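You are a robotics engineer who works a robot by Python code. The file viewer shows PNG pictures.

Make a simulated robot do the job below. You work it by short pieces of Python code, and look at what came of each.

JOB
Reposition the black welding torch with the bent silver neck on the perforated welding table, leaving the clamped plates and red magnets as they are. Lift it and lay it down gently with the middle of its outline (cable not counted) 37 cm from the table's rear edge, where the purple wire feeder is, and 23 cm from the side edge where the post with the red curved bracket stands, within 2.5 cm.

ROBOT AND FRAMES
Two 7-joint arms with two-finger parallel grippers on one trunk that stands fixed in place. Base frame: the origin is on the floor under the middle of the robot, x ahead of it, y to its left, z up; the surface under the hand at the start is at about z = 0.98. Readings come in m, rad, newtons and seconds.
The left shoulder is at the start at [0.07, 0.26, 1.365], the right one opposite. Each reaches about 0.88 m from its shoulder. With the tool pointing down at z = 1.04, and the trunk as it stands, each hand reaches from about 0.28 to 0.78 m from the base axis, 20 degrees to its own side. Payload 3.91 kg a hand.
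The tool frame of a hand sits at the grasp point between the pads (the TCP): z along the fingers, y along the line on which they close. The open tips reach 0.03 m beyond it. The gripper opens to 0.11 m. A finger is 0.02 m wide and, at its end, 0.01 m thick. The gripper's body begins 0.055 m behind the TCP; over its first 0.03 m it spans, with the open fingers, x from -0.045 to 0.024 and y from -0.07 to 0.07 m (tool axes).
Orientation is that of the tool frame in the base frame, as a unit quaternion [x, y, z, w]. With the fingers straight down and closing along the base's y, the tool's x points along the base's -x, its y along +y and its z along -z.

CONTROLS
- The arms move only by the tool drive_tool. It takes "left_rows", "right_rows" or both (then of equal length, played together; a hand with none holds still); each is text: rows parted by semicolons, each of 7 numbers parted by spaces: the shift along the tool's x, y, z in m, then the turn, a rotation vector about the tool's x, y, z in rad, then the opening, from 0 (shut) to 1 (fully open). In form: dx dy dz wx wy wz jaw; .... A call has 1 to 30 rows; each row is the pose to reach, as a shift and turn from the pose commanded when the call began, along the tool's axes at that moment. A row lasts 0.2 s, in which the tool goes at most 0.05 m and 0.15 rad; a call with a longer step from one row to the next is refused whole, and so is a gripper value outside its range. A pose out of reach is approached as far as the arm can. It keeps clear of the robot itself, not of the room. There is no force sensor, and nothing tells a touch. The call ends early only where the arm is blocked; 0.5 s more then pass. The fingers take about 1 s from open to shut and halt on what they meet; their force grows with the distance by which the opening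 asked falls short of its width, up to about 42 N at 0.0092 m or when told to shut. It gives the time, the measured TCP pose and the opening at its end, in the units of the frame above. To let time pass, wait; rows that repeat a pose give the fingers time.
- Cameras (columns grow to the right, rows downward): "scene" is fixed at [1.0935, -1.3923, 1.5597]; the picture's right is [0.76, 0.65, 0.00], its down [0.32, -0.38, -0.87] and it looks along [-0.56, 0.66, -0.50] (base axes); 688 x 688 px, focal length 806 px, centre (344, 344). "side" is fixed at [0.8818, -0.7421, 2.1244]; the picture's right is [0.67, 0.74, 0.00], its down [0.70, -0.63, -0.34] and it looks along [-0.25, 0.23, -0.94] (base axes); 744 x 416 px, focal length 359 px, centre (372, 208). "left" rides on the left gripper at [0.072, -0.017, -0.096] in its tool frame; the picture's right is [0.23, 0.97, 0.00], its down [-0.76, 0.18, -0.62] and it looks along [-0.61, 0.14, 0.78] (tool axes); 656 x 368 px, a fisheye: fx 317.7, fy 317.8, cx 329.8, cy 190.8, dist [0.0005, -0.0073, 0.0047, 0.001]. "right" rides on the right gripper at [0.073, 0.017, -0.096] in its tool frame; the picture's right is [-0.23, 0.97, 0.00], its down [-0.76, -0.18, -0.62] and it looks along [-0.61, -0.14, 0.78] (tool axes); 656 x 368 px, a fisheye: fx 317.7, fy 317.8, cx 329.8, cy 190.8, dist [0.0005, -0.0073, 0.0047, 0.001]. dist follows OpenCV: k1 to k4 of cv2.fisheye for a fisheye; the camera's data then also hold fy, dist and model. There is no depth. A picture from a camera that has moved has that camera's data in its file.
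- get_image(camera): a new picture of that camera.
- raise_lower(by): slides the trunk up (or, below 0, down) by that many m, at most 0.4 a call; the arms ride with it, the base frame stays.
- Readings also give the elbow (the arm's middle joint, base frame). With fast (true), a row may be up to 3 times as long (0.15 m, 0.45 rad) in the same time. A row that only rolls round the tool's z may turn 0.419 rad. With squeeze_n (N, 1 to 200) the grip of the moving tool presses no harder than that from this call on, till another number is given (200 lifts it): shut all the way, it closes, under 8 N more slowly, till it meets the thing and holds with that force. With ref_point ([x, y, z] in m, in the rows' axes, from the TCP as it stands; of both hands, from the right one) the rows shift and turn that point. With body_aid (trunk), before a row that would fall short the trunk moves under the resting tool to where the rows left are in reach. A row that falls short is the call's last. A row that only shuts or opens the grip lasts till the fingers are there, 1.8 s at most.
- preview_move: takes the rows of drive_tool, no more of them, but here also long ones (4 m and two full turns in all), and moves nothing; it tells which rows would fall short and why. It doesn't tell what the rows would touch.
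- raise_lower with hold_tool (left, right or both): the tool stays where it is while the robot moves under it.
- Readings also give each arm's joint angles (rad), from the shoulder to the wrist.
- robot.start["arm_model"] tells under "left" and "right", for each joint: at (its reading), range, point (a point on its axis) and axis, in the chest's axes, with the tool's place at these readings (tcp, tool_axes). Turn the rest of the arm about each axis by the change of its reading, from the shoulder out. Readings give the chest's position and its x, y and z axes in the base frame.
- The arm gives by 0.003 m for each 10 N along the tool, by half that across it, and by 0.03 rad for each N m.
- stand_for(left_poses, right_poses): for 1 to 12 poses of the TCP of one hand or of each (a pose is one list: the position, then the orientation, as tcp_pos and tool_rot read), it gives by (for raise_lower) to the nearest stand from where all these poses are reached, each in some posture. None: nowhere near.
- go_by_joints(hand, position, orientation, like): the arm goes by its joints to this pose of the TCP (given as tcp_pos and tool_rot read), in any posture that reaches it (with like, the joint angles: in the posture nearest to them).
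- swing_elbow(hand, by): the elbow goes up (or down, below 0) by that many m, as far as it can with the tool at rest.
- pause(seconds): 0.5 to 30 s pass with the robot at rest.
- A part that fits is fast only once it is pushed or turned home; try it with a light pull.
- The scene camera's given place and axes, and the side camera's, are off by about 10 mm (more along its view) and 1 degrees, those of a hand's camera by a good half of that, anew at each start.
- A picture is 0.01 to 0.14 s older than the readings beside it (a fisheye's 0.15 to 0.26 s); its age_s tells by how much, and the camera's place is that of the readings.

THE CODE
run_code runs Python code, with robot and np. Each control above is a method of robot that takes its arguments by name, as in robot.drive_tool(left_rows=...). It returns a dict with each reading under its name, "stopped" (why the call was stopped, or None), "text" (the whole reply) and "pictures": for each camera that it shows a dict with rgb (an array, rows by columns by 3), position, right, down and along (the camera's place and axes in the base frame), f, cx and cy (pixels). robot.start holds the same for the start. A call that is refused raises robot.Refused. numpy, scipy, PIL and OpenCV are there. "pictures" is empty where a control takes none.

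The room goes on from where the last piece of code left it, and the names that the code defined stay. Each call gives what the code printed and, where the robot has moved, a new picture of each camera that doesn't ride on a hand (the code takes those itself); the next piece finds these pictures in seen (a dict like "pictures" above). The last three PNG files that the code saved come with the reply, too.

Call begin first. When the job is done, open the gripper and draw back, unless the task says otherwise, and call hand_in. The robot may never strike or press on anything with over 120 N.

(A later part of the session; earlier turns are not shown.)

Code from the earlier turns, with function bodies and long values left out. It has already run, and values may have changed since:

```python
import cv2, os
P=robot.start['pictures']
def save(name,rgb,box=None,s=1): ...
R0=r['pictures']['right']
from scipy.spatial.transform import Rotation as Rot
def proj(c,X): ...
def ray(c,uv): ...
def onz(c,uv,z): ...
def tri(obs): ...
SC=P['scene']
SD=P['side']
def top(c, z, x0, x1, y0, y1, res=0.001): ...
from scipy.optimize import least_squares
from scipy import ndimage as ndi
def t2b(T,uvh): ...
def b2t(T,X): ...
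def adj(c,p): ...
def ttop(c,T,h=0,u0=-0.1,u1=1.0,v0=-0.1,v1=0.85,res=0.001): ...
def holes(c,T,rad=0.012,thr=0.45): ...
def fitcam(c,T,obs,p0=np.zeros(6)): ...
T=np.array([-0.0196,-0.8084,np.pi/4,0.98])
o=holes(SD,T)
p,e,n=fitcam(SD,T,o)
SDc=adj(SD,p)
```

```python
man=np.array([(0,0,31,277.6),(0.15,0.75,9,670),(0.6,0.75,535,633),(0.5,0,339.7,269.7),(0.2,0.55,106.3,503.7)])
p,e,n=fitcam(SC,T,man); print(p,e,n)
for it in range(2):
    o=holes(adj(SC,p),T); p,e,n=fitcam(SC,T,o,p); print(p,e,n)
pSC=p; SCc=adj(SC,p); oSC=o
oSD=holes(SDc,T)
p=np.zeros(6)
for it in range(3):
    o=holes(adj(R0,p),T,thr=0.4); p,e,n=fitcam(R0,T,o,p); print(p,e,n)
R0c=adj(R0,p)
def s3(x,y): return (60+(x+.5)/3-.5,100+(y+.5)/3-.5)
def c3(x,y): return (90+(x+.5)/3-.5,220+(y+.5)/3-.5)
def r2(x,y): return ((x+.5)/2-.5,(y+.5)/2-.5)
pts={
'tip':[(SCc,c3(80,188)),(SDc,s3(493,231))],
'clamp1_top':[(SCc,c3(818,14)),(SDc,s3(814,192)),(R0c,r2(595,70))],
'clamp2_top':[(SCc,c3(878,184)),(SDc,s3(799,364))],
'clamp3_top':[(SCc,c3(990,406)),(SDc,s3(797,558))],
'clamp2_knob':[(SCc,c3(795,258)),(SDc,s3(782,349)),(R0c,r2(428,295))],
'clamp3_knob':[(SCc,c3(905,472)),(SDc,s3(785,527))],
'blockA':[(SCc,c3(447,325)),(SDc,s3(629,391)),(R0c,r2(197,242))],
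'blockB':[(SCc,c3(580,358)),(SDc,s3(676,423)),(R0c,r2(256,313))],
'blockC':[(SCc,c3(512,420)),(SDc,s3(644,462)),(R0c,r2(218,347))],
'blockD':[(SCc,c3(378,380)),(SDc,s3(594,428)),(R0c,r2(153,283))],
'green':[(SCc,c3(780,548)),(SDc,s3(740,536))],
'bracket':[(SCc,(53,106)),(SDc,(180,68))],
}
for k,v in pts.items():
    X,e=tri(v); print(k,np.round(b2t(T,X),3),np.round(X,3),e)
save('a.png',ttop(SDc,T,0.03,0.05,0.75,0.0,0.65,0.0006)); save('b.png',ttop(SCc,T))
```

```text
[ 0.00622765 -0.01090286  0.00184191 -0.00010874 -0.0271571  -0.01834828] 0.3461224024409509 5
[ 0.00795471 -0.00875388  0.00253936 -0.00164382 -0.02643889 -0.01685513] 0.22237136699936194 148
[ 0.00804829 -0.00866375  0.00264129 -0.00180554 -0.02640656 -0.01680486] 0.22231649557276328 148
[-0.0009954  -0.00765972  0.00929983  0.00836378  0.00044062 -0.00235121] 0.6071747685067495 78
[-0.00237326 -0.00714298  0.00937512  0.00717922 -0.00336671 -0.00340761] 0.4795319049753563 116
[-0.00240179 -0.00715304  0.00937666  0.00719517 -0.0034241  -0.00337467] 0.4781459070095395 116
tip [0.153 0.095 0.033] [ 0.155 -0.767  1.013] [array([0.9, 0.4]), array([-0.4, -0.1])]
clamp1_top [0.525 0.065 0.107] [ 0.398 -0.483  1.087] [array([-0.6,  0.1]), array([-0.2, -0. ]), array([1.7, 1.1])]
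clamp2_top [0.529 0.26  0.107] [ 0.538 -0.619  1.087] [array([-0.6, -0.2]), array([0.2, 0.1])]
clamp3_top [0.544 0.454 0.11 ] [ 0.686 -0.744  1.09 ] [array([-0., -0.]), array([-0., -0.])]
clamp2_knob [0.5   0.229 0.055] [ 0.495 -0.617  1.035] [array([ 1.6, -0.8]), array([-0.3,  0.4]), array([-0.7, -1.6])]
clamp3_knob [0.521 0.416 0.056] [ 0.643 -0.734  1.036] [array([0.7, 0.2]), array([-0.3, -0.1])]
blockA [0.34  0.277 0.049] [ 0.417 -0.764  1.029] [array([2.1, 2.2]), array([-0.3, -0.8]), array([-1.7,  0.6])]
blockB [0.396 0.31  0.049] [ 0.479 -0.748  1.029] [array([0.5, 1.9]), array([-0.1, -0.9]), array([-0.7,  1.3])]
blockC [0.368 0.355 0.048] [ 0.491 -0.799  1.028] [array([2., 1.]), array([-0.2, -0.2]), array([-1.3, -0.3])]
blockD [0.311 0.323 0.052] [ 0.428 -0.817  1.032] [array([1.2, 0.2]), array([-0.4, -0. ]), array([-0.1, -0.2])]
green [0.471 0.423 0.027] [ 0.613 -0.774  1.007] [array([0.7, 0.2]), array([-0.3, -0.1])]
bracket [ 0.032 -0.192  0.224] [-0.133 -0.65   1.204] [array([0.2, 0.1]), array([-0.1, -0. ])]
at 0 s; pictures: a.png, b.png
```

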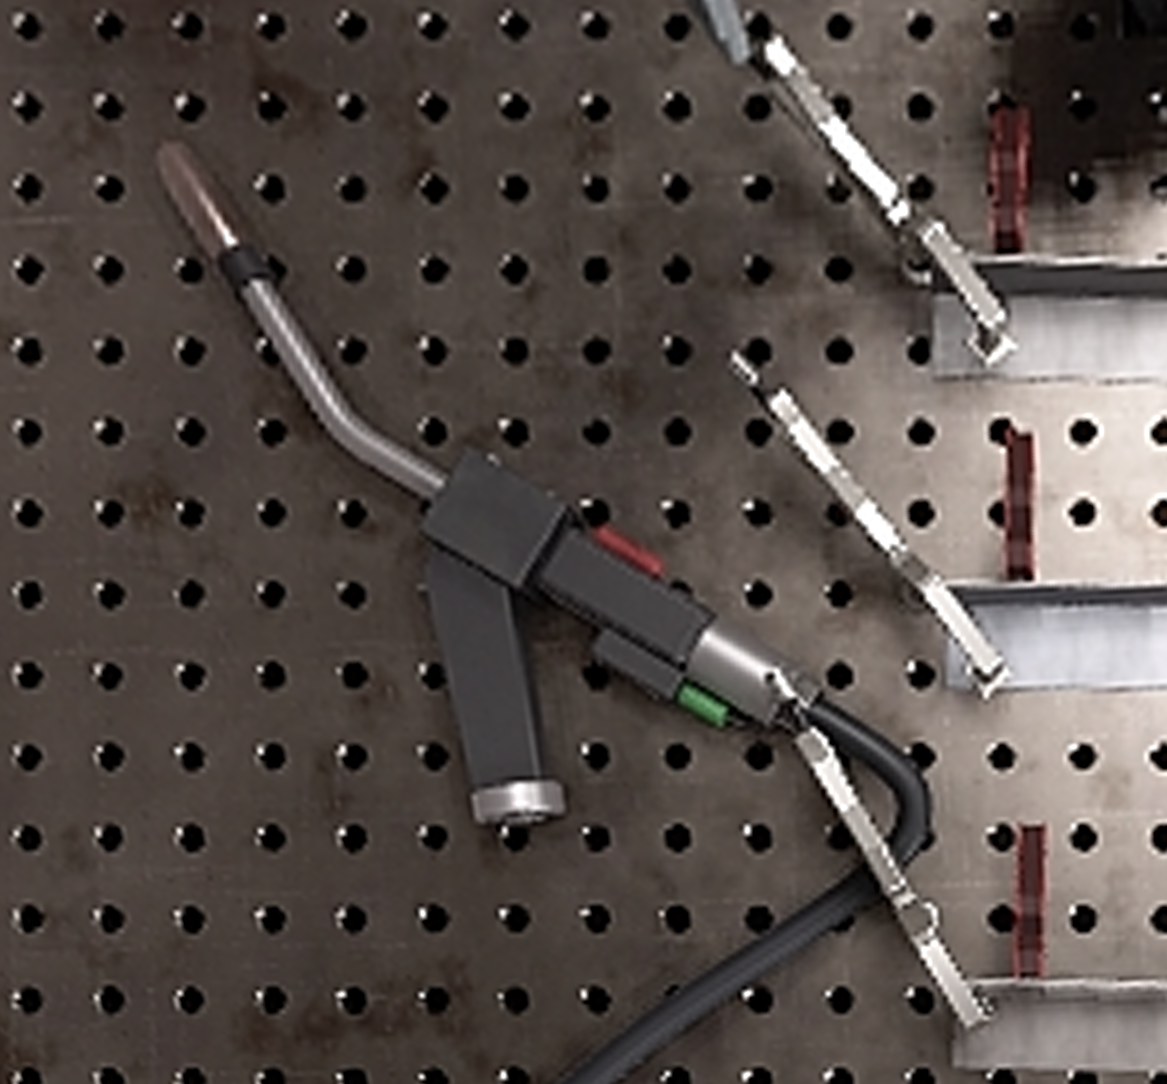

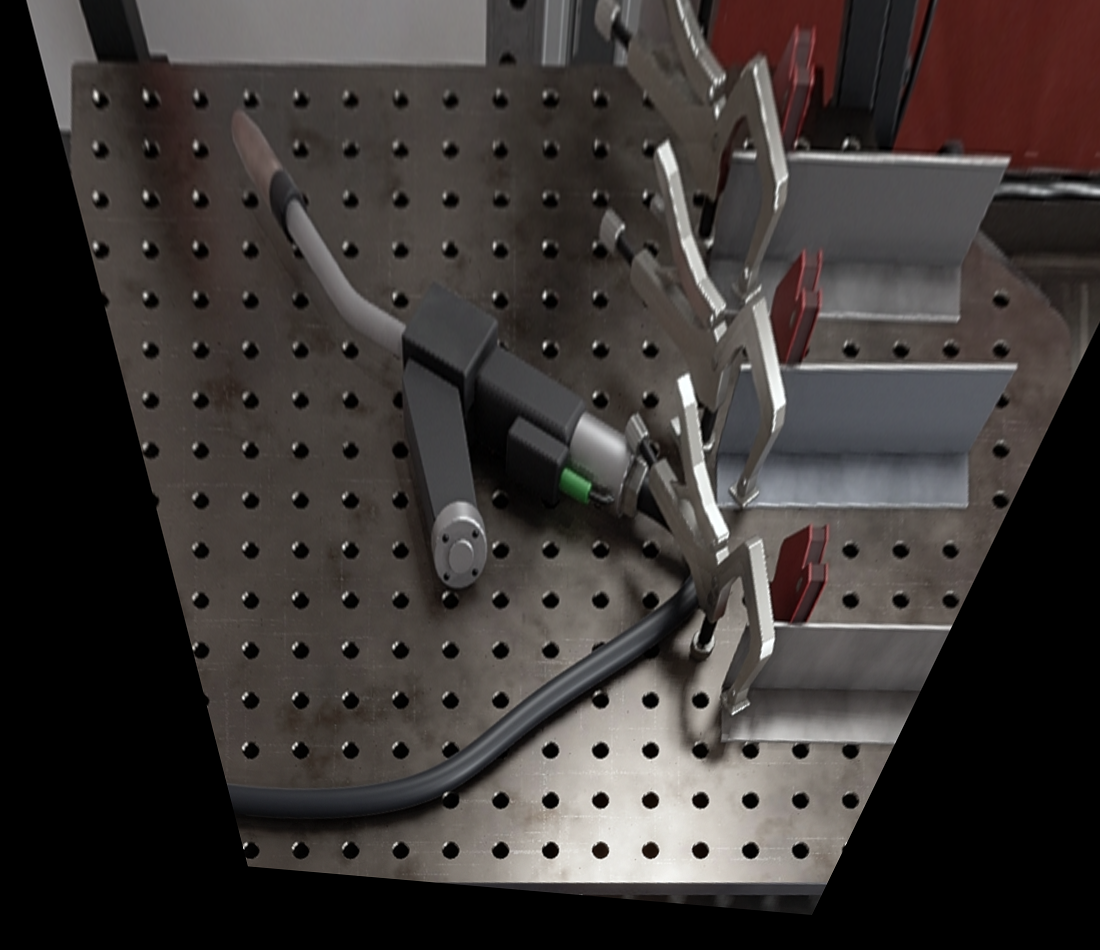

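```python
def Rdown(yaw,tilt=0.0):
    # yaw 0: tool x = -X, y=+Y ; tilt about the tool's y
    return Rot.from_euler('z',yaw)*Rot.from_quat([0,1,0,0])*Rot.from_rotvec([0,tilt,0])
state={'p':np.array(robot.start['right_tcp_pos']),'R':Rot.from_quat(robot.start['right_tool_rot']),'jaw':1.0}
def mkrows(poses,jaw=None,step=0.03,astep=0.1):
    p0,R0_=state['p'],state['R']; rows=[]; pa,Ra=p0,R0_
    j=state['jaw'] if jaw is None else jaw
    for pb,Rb in poses:
        pb=np.array(pb,float); rv=(Ra.inv()*Rb).as_rotvec()
        n=max(1,int(np.ceil(max(np.linalg.norm(pb-pa)/step,np.linalg.norm(rv)/astep))))
        for i in range(1,n+1):
            p=pa+(pb-pa)*i/n; R=Ra*Rot.from_rotvec(rv*i/n)
            rows.append(np.r_[R0_.inv().apply(p-p0),(R0_.inv()*R).as_rotvec(),j])
        pa,Ra=pb,Rb
    return rows
def txt(rows): return '; '.join(' '.join('%.5f'%x for x in r) for r in rows)
def prev(poses,**k):
    r=robot.preview_move(right_rows=txt(mkrows(poses,step=0.2,astep=0.5,**k))); print(r['text']); return r
def go(poses,jaw=None,step=0.03,astep=0.1,**k):
    rows=mkrows(poses,jaw,step,astep); assert len(rows)<=30,len(rows)
    r=robot.drive_tool(right_rows=txt(rows),**k)
    state['p'],state['R']=np.array(poses[-1][0],float),poses[-1][1]
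    if jaw is not None: state['jaw']=jaw
    mp=np.array(r['right_tcp_pos']); mR=Rot.from_quat(r['right_tool_rot'])
    print('stopped',r['stopped'],'pos',mp,'err',np.round(mp-state['p'],4),'rot err',np.round((mR*state['R'].inv()).as_rotvec(),3),'w',r['right_width'],'elbow',r['right_elbow'],'q',r['right_joint angles'])
    if r['stopped']: print(r['text']); state['p'],state['R']=mp,mR
    state['last']=r
    return r
def q(R): return list(R.as_quat())
for yaw in (0,15,-45,-70,-75,110):
    R=Rdown(np.radians(yaw))
    r=robot.stand_for(right_poses=[[0.46,-0.79,1.0]+q(R),[0.46,-0.79,1.15]+q(R),[0.38,-0.7,1.0]+q(R)])
    print(yaw,r['text'])
prev([((0.38,-0.76,1.24),Rdown(0))])
```

```text
0 by: None
15 by: None
-45 by: None
-70 by: None
-75 by: None
110 by: None
every row is in reach
at 0 s; pictures: scene, side
```

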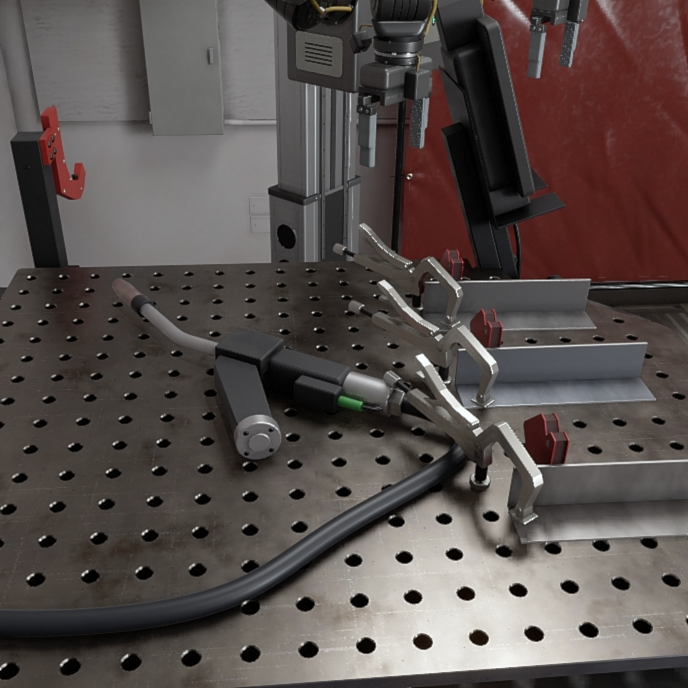

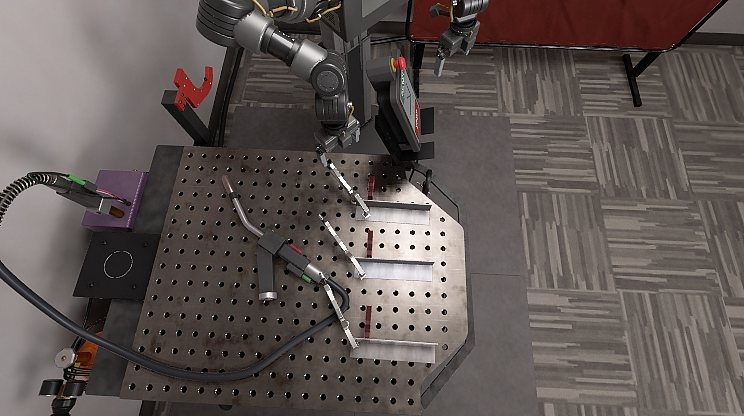

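```python
for pos in [(0.46,-0.79,1.0),(0.45,-0.78,1.01),(0.38,-0.7,1.0),(0.52,-0.78,1.0)]:
    for yaw in (15,-45):
        R=Rdown(np.radians(yaw))
        print(pos,yaw,robot.stand_for(right_poses=[list(pos)+q(R)])['text'])
        prev([((pos[0],pos[1],1.2),R),(pos,R)])
```

```text
(0.46, -0.79, 1.0) 15 by: None
right hand would fall short: row 3 (row 3: joint 1 at its end (1 is at the shoulder); short by 0.11 m and 0.0 rad; another posture of the arm reaches the last pose; with body_aid the robot looks for a place from which the rows are in reach)
(0.46, -0.79, 1.0) -45 by: None
right hand would fall short: row 3 (row 3: joint 1, 7 at its end (1 is at the shoulder); short by 0.11 m and 0.0 rad; another posture of the arm reaches the last pose; with body_aid the robot looks for a place from which the rows are in reach)
(0.45, -0.78, 1.01) 15 by: -0.1
right hand would fall short: row 3 (row 3: joint 1 at its end (1 is at the shoulder); short by 0.074 m and 0.0 rad; another posture of the arm reaches the last pose; with body_aid the robot looks for a place from which the rows are in reach)
(0.45, -0.78, 1.01) -45 by: -0.1
right hand would fall short: row 3 (row 3: joint 1 at its end (1 is at the shoulder); short by 0.074 m and 0.0 rad; another posture of the arm reaches the last pose; with body_aid the robot looks for a place from which the rows are in reach)
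(0.38, -0.7, 1.0) 15 by: -0.1
every row is in reach
(0.38, -0.7, 1.0) -45 by: -0.1
every row is in reach
(0.52, -0.78, 1.0) 15 by: None
right hand would fall short: row 2, 3 (row 2: joint 1 at its end (1 is at the shoulder); short by 0.008 m and 0.0 rad; the last pose is in reach with the trunk moved by -0.1 m; with body_aid the robot looks for a place from which the rows are in reach)
(0.52, -0.78, 1.0) -45 by: None
right hand would fall short: row 2, 3 (row 2: joint 1, 7 at its end (1 is at the shoulder); short by 0.008 m and 0.017 rad; the last pose is in reach with the trunk moved by -0.1 m; with body_aid the robot looks for a place from which the rows are in reach)
at 0 s; pictures: scene, side
```

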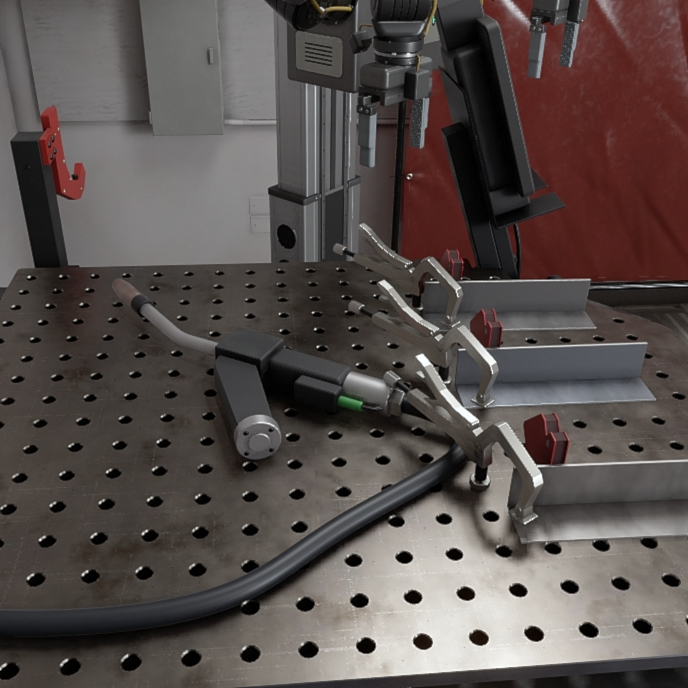

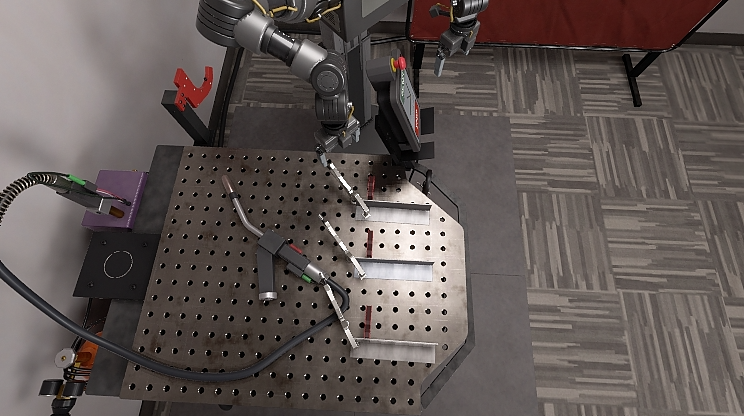

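```python
views=[]
def snap(name=None,s=2):
    robot.pause(seconds=0.5)
    r=robot.get_image(camera='right'); c=r['pictures']['right']
    c=dict(c); c['tp']=np.array(r.get('right_tcp_pos',state['p'])); c['tR']=Rot.from_quat(r['right_tool_rot']) if 'right_tool_rot' in r else state['R']
    views.append(c)
    if name: save(name,c['rgb'],None,s)
    return c
c=snap()
go([((0.40,-0.62,1.24),Rdown(0))]); snap('v1.png')
go([((0.40,-0.77,1.22),Rdown(0))]); snap('v2.png')
```

```text
stopped None pos [ 0.3987 -0.6215  1.2396] err [-0.0013 -0.0015 -0.0004] rot err [ 0.002 -0.002 -0.002] w 0.1096 elbow [0.1587, -0.5791, 1.5534] q [-0.307, 2.14, 0.035, 1.649, -1.203, 0.513, 1.847]
stopped None pos [ 0.3993 -0.7715  1.2207] err [-0.0007 -0.0015  0.0007] rot err [ 0.002 -0.002 -0.002] w 0.1096 elbow [0.228, -0.5716, 1.5122] q [-0.681, 2.175, -0.11, 0.972, -1.051, 0.859, 1.403]
at 6 s; pictures: scene, side, v1.png, v2.png
```

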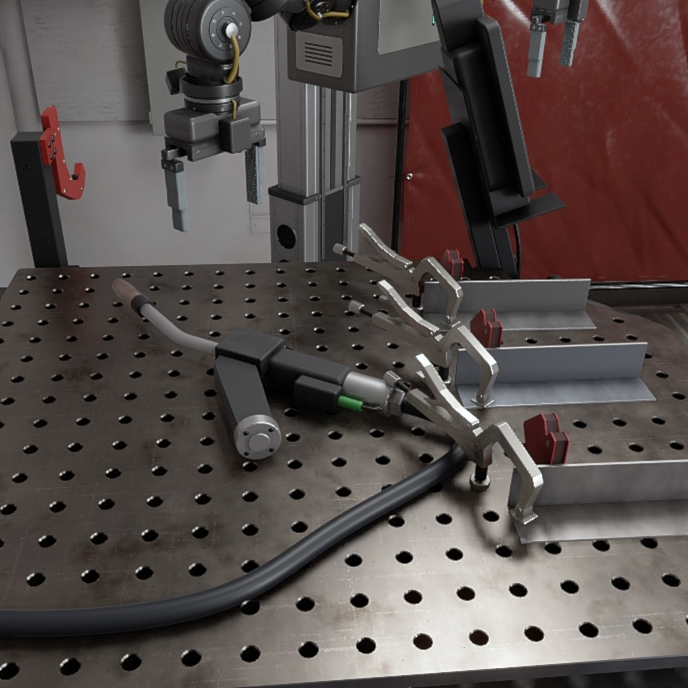

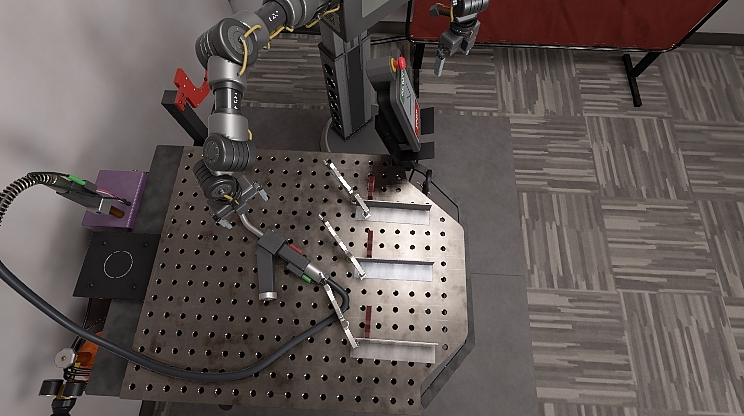

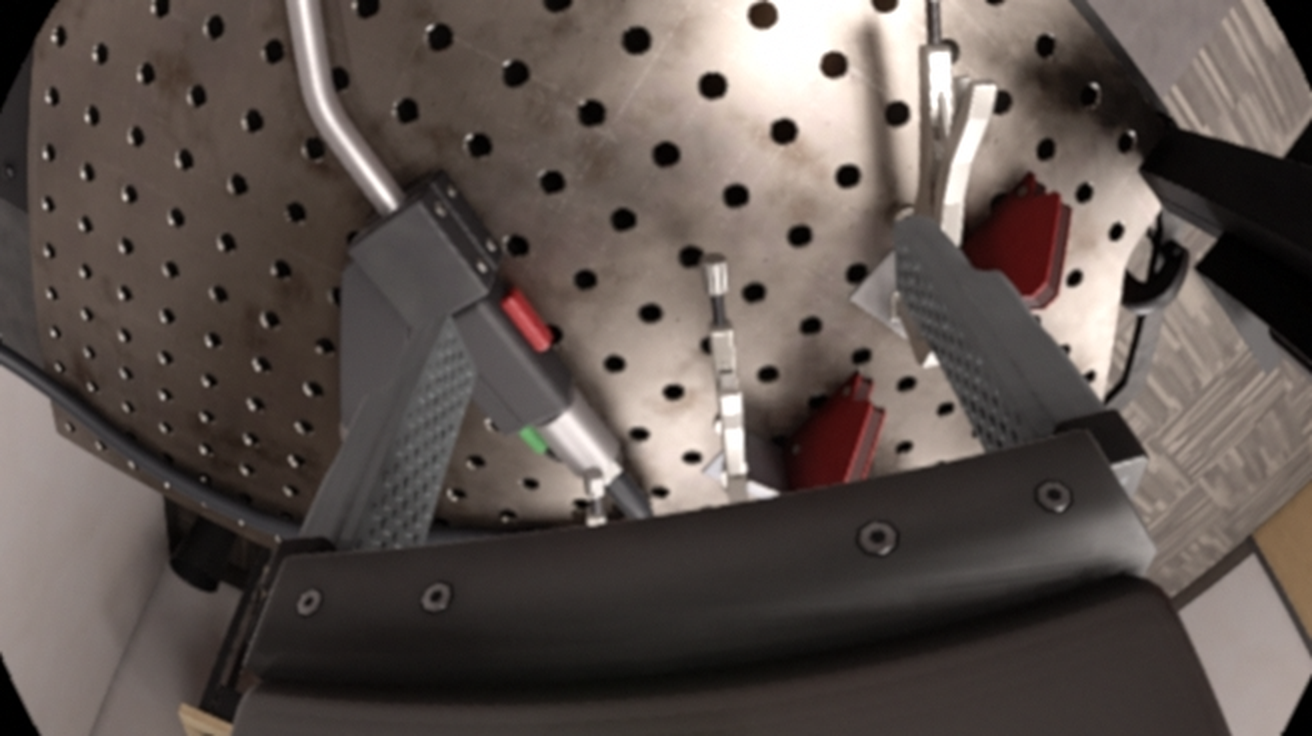

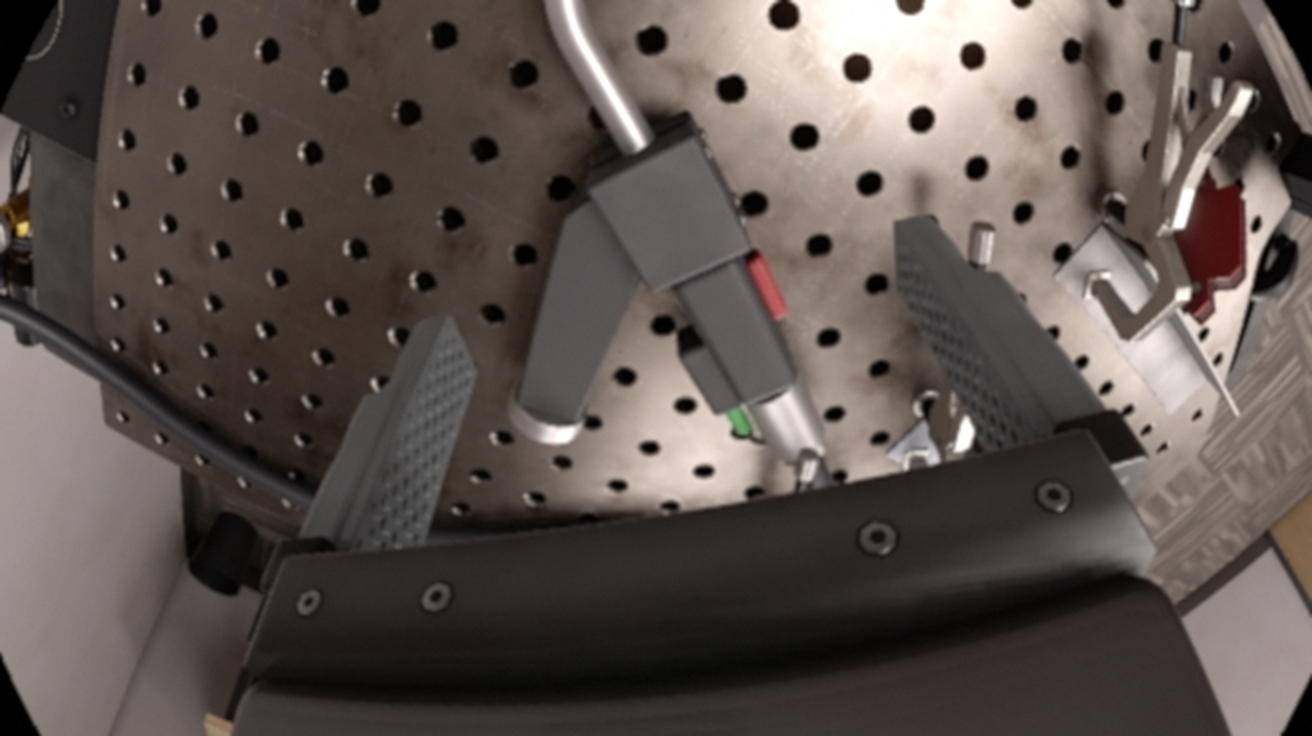

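```python
r=robot.raise_lower(by=-0.15,hold_tool='both'); print(r['text'])
state['p']=np.array(r['right_tcp_pos']); state['R']=Rot.from_quat(r['right_tool_rot'])
for pos in [(0.46,-0.79,1.0),(0.52,-0.78,1.0),(0.56,-0.78,1.0),(0.48,-0.86,1.0)]:
    for yaw in (15,-45):
        R=Rdown(np.radians(yaw))
        print(pos,yaw)
        prev([((pos[0],pos[1],1.15),R),(pos,R)])
```

```text
time: 8.5
left_tcp_pos: [0.4573, -0.0349, 1.287]
left_tool_rot: [0.0, 1.0, 0.0, 0.0]
left_width: 0.11
left_joint angles: [2.693, -0.182, -2.239, 1.438, -0.71, 1.196, -2.925]
left_elbow: [0.2458, 0.1681, 1.5391]
right_tcp_pos: [0.4002, -0.772, 1.2209]
right_tool_rot: [0.001, 1.0, 0.001, 0.001]
right_width: 0.1096
right_joint angles: [-0.696, 2.421, -0.508, 0.702, -1.018, 1.417, 1.281]
right_elbow: [0.2668, -0.5215, 1.4058]
trunk travel left (down, up): [-0.725, 0.215]
chest position: [0.0002, -0.0003, 1.218]
chest axes: [[1.0, 0.0, -0.0003], [0.0, 1.0, 0.0004], [0.0003, -0.0004, 1.0]]
(0.46, -0.79, 1.0) 15
every row is in reach
(0.46, -0.79, 1.0) -45
every row is in reach
(0.52, -0.78, 1.0) 15
right hand would fall short: row 1, 2 (row 1: joint 1 at its end (1 is at the shoulder); short by 0.006 m and 0.017 rad; another posture of the arm reaches the last pose; with body_aid the robot looks for a place from which the rows are in reach)
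(0.52, -0.78, 1.0) -45
right hand would fall short: row 2, 3 (row 2: joint 1, 7 at its end (1 is at the shoulder); short by 0.009 m and 0.052 rad; another posture of the arm reaches the last pose; with body_aid the robot looks for a place from which the rows are in reach)
(0.56, -0.78, 1.0) 15
right hand would fall short: row 1, 2 (row 1: joint 1 at its end (1 is at the shoulder); short by 0.053 m and 0.087 rad; no clear posture reaches the last pose from here; it does with the tool turned by [-0.506, -0.14, 0.0] rad about the base axes; with body_aid the robot looks for a place from which the rows are in reach)
(0.56, -0.78, 1.0) -45
right hand would fall short: row 2, 3 (row 2: joint 1 at its end (1 is at the shoulder); short by 0.057 m and 0.227 rad; no clear posture reaches the last pose from here; it does with the tool turned by [-0.367, -0.367, 0.0] rad about the base axes; with body_aid the robot looks for a place from which the rows are in reach)
(0.48, -0.86, 1.0) 15
right hand would fall short: row 1, 2 (row 1: the arm is stretched; short by 0.059 m and 0.105 rad; no clear posture reaches the last pose from here; it does with the tool turned by [-0.506, -0.14, 0.0] rad about the base axes; with body_aid the robot looks for a place from which the rows are in reach)
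(0.48, -0.86, 1.0) -45
right hand would fall short: row 2, 3 (row 2: the arm is stretched; short by 0.059 m and 0.332 rad; no clear posture reaches the last pose from here; it does with the tool turned by [-0.367, -0.367, 0.0] rad about the base axes; with body_aid the robot looks for a place from which the rows are in reach)
at 8 s; pictures: scene, side
```

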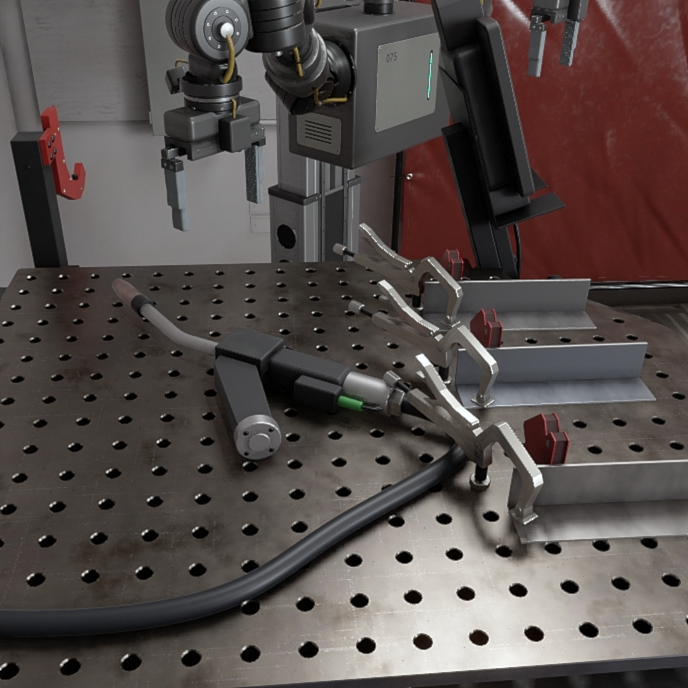

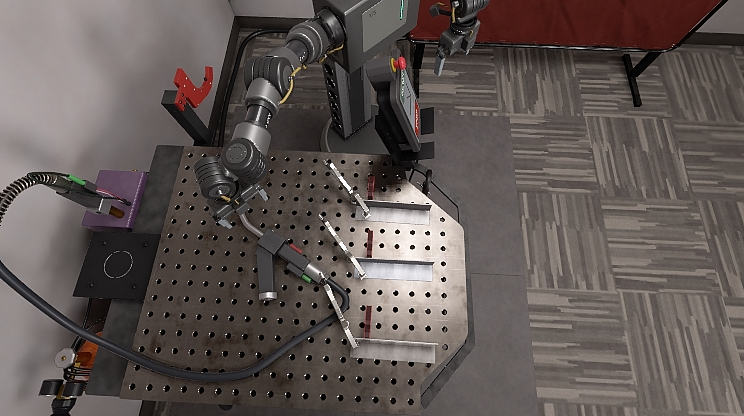

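```python
poses=[((0.50,-0.76,1.17),Rdown(np.radians(10),-0.4))]
prev(poses); go(poses); snap('v3.png')
poses=[((0.52,-0.69,1.17),Rdown(np.radians(-25),-0.4))]
prev(poses); go(poses); snap('v4.png')
poses=[((0.46,-0.83,1.14),Rdown(np.radians(25),-0.45))]
prev(poses)
```

```text
every row is in reach
stopped None pos [ 0.4982 -0.7588  1.168 ] err [-0.0018  0.0012 -0.002 ] rot err [-0.003 -0.001  0.001] w 0.1096 elbow [0.2255, -0.5656, 1.3767] q [-0.632, 2.194, 0.084, 0.796, -0.934, 0.97, 1.325]
every row is in reach
stopped None pos [ 0.5181 -0.6891  1.1681] err [-0.0019  0.0009 -0.0019] rot err [-0.007  0.001  0.003] w 0.1096 elbow [0.1961, -0.575, 1.3928] q [-0.48, 2.136, 0.363, 1.264, -1.159, 0.344, 2.105]
every row is in reach
at 13 s; pictures: scene, side, v3.png, v4.png
```

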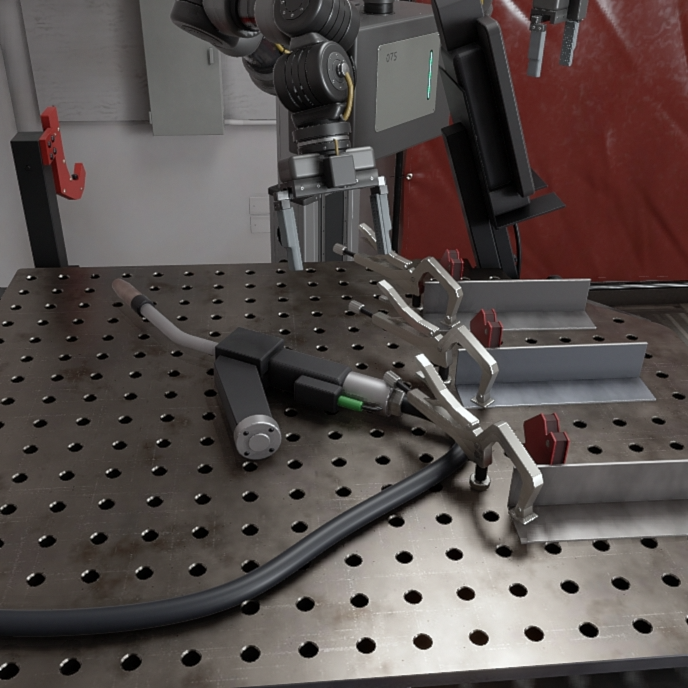

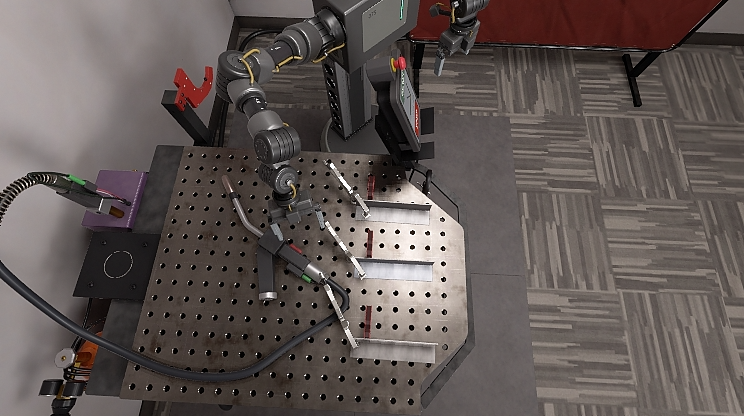

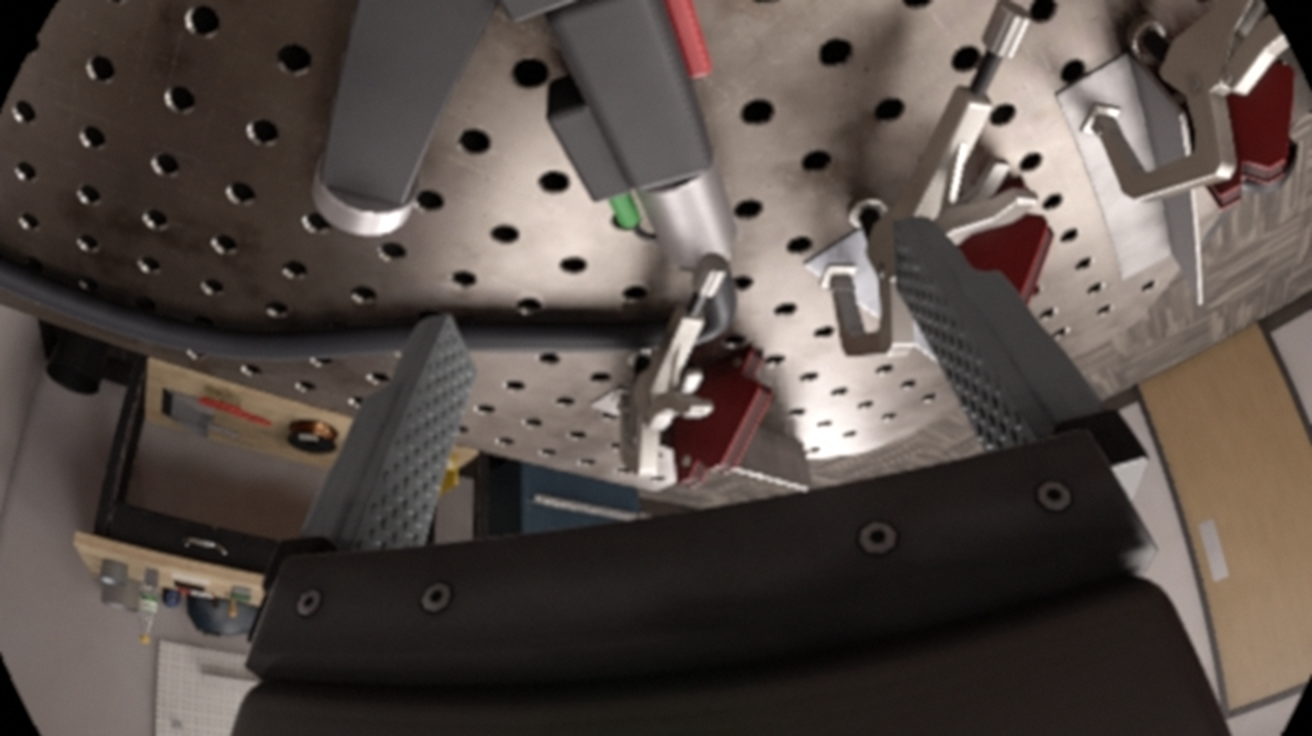

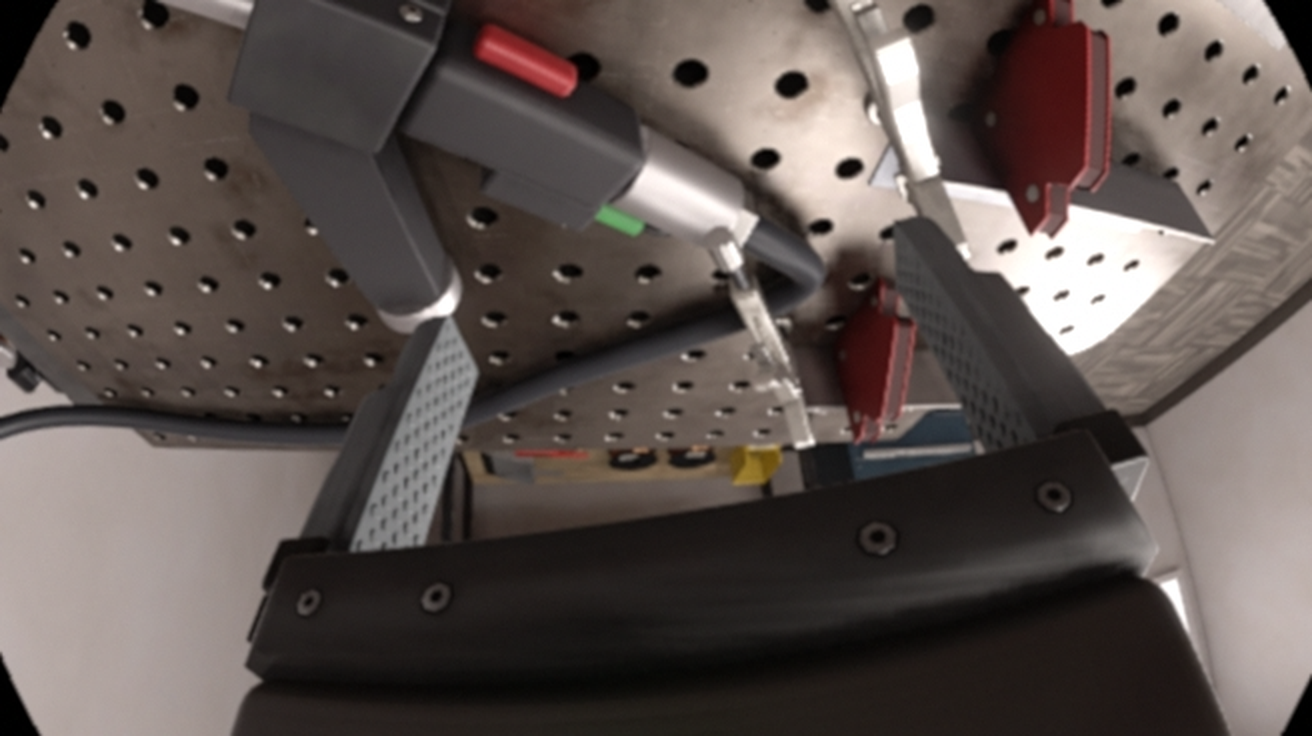

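```python
go([((0.46,-0.76,1.17),Rdown(np.radians(10),-0.45)),((0.46,-0.84,1.14),Rdown(np.radians(30),-0.45))]); snap('v5.png')
poses=[((0.38,-0.79,1.14),Rdown(np.radians(13),0))]
prev(poses); go(poses); snap('v6.png')
poses=[((0.22,-0.75,1.17),Rdown(np.radians(13),0.1))]
prev(poses)
```

```text
stopped None pos [ 0.4592 -0.829   1.1422] err [-0.0008  0.011   0.0022] rot err [-0.005  0.002 -0.042] w 0.1096 elbow [0.2462, -0.591, 1.2737] q [-1.086, 2.077, 0.019, 0.201, -0.147, 1.583, 1.496]
every row is in reach
stopped None pos [ 0.3803 -0.7743  1.1418] err [0.0003 0.0157 0.0018] rot err [-0.006  0.003 -0.037] w 0.1096 elbow [0.2215, -0.552, 1.4031] q [-0.562, 2.288, -0.335, 0.962, -1.019, 1.035, 1.187]
every row is in reach
at 18 s; pictures: scene, side, v5.png, v6.png
```

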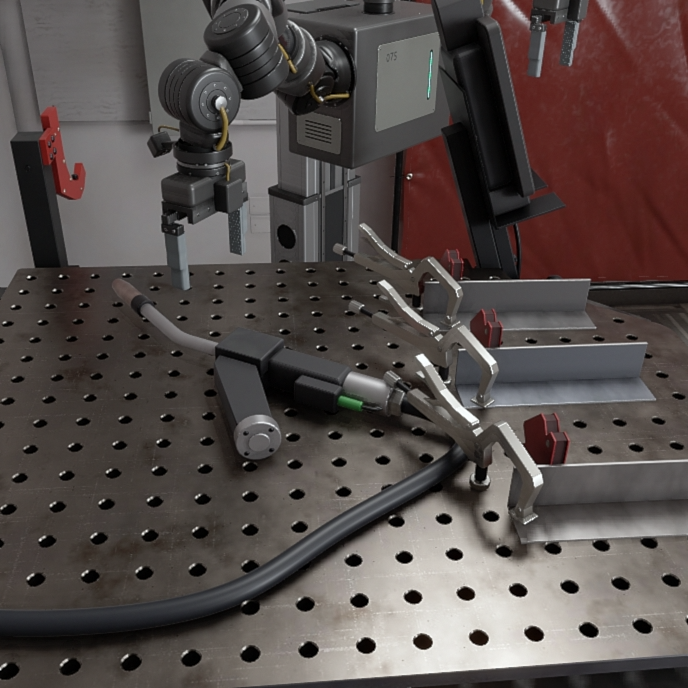

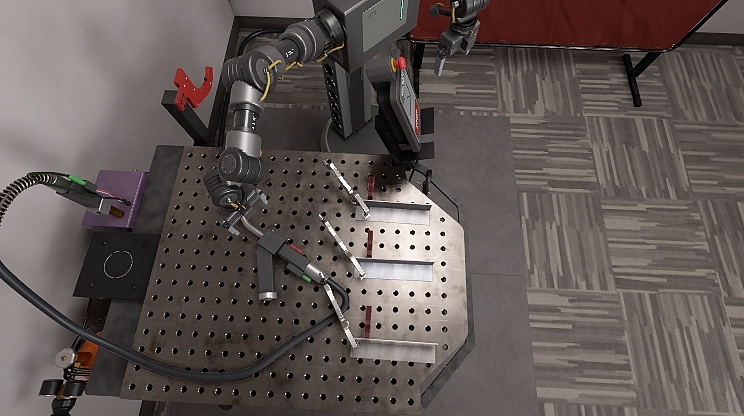

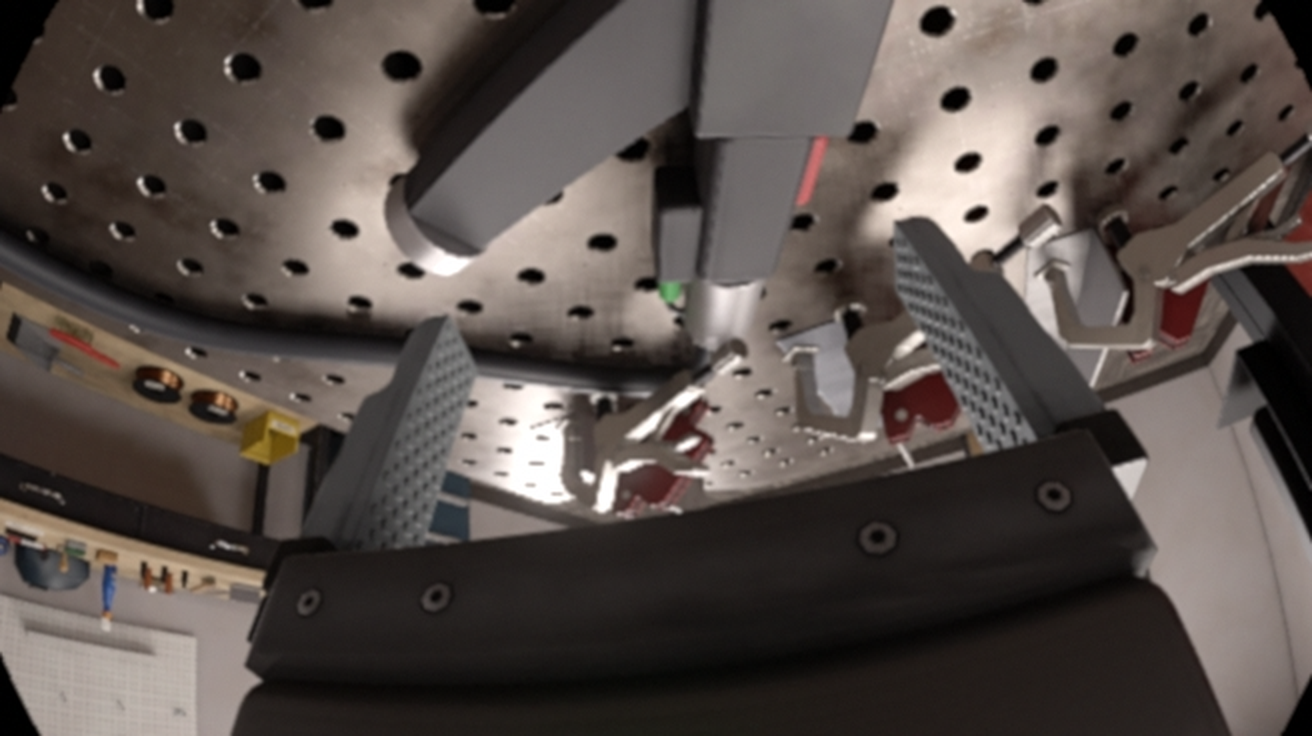

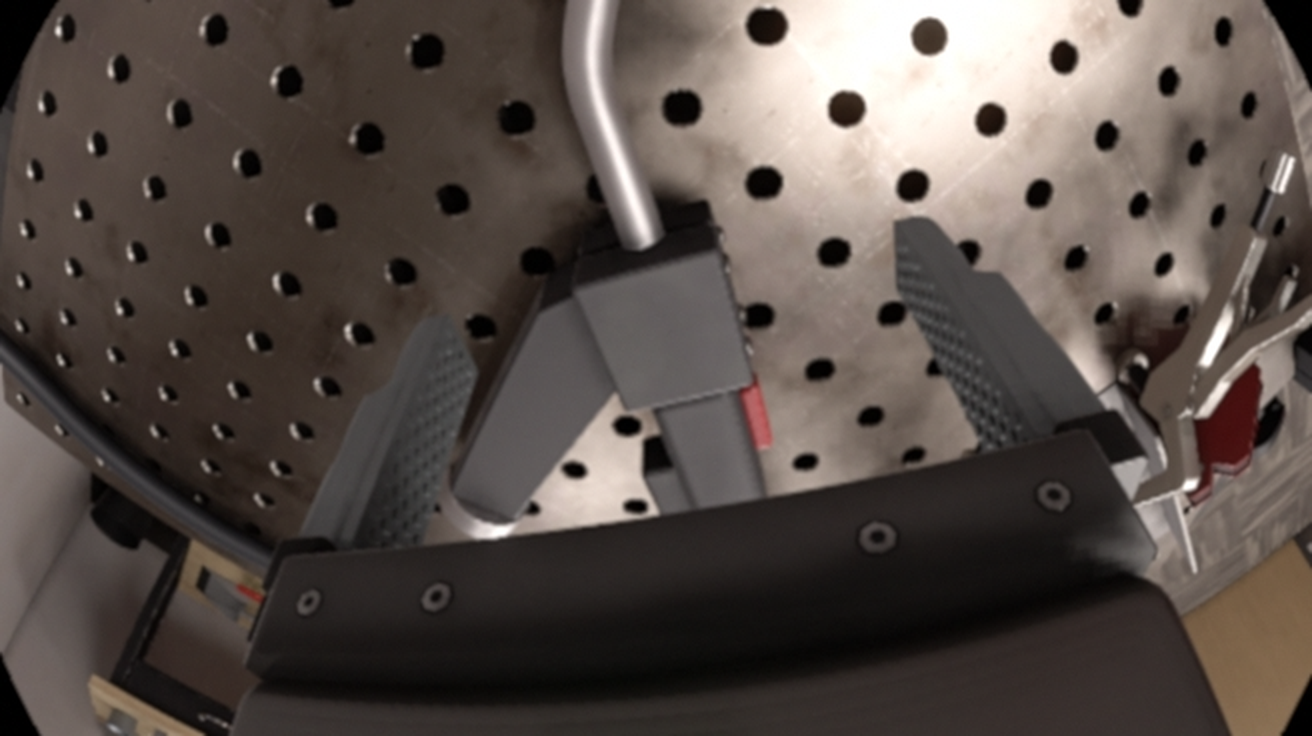

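```python
def sync():
    r=robot.pause(seconds=0.5)
    state['p']=np.array(r['right_tcp_pos']); state['R']=Rot.from_quat(r['right_tool_rot']); return r
sync()
go([((0.25,-0.75,1.16),Rdown(np.radians(13),0.1))]); snap('v7.png')
# hand-eye correction in tool axes
def hcam(c,h):
    c=dict(c); tR=c['tR']
    c['position']=np.asarray(c['position'])+tR.apply(h[:3])
    R=Rot.from_rotvec(tR.apply(h[3:6])).as_matrix()
    for k in('right','down','along'): c[k]=R@np.asarray(c[k])
    return c
body=np.zeros((368,656),np.uint8)
cv2.fillPoly(body,[np.array([(0,368),(110,368),(120,290),(140,262),(175,190),(222,150),(245,185),(222,268),(480,220),(440,140),(440,100),(470,103),(505,135),(560,200),(585,230),(656,368)],np.int32)],1)
def hholes(c,T,**k):
    o=holes(c,T,**k)
    return o[body[o[:,3].astype(int),o[:,2].astype(int)]==0]
h=np.zeros(6); T2=T.copy()
vc=[]
for c in views:
    p=np.array([-0.0024,-0.007,0.009,0,0,0])
    for it in range(3):
        o=hholes(adj(c,p),T,thr=0.4); p,e,n=fitcam(c,T,o,p)
    print(np.round(p,4),round(e,2),n); vc.append((adj(c,p),o))
def res(x):
    out=[]
    for c,(cc,o) in zip(views,vc):
        out.append((proj(hcam(c,x[:6]),t2b(x[6:10],o[:,:2]*x[10]))-o[:,2:]).ravel())
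    return np.r_[np.concatenate(out),x[:3]/0.005,x[3:6]/0.01]
r=least_squares(res,np.r_[h,T,1.0],loss='soft_l1',f_scale=0.7); print(np.round(r.x,4),np.median(np.abs(r.fun)))
```

```text
stopped None pos [ 0.2494 -0.7493  1.1592] err [-0.0006  0.0007 -0.0008] rot err [ 0.003 -0.003 -0.004] w 0.1096 elbow [0.1032, -0.5559, 1.4542] q [-0.033, 2.292, -0.595, 1.393, -1.204, 0.778, 1.077]
[-0.0022 -0.0062  0.008   0.0083 -0.0032 -0.0038] 0.47 106
[-0.0021 -0.0068  0.0081  0.0067 -0.0033 -0.003 ] 0.38 113
[-0.0025 -0.0054  0.0077  0.0064 -0.0033 -0.0051] 0.42 92
[-0.0053 -0.0065  0.0043  0.008  -0.0069 -0.0021] 0.55 80
[-0.0056 -0.0022  0.0055  0.003  -0.0065 -0.0016] 0.43 87
[-0.0031 -0.0096  0.0038  0.0118 -0.0026  0.    ] 0.65 82
[-0.0033 -0.0078  0.0071  0.0083 -0.0034 -0.0025] 0.34 80
[-0.0024 -0.0085  0.0069  0.0083 -0.0042 -0.0028] 0.4 77
[ 0.0046 -0.0029 -0.0053 -0.0066 -0.0076  0.0035 -0.0195 -0.8046  0.785
  0.9791  0.9982] 0.3917343255851051
at 21 s; pictures: scene, side, v7.png
```

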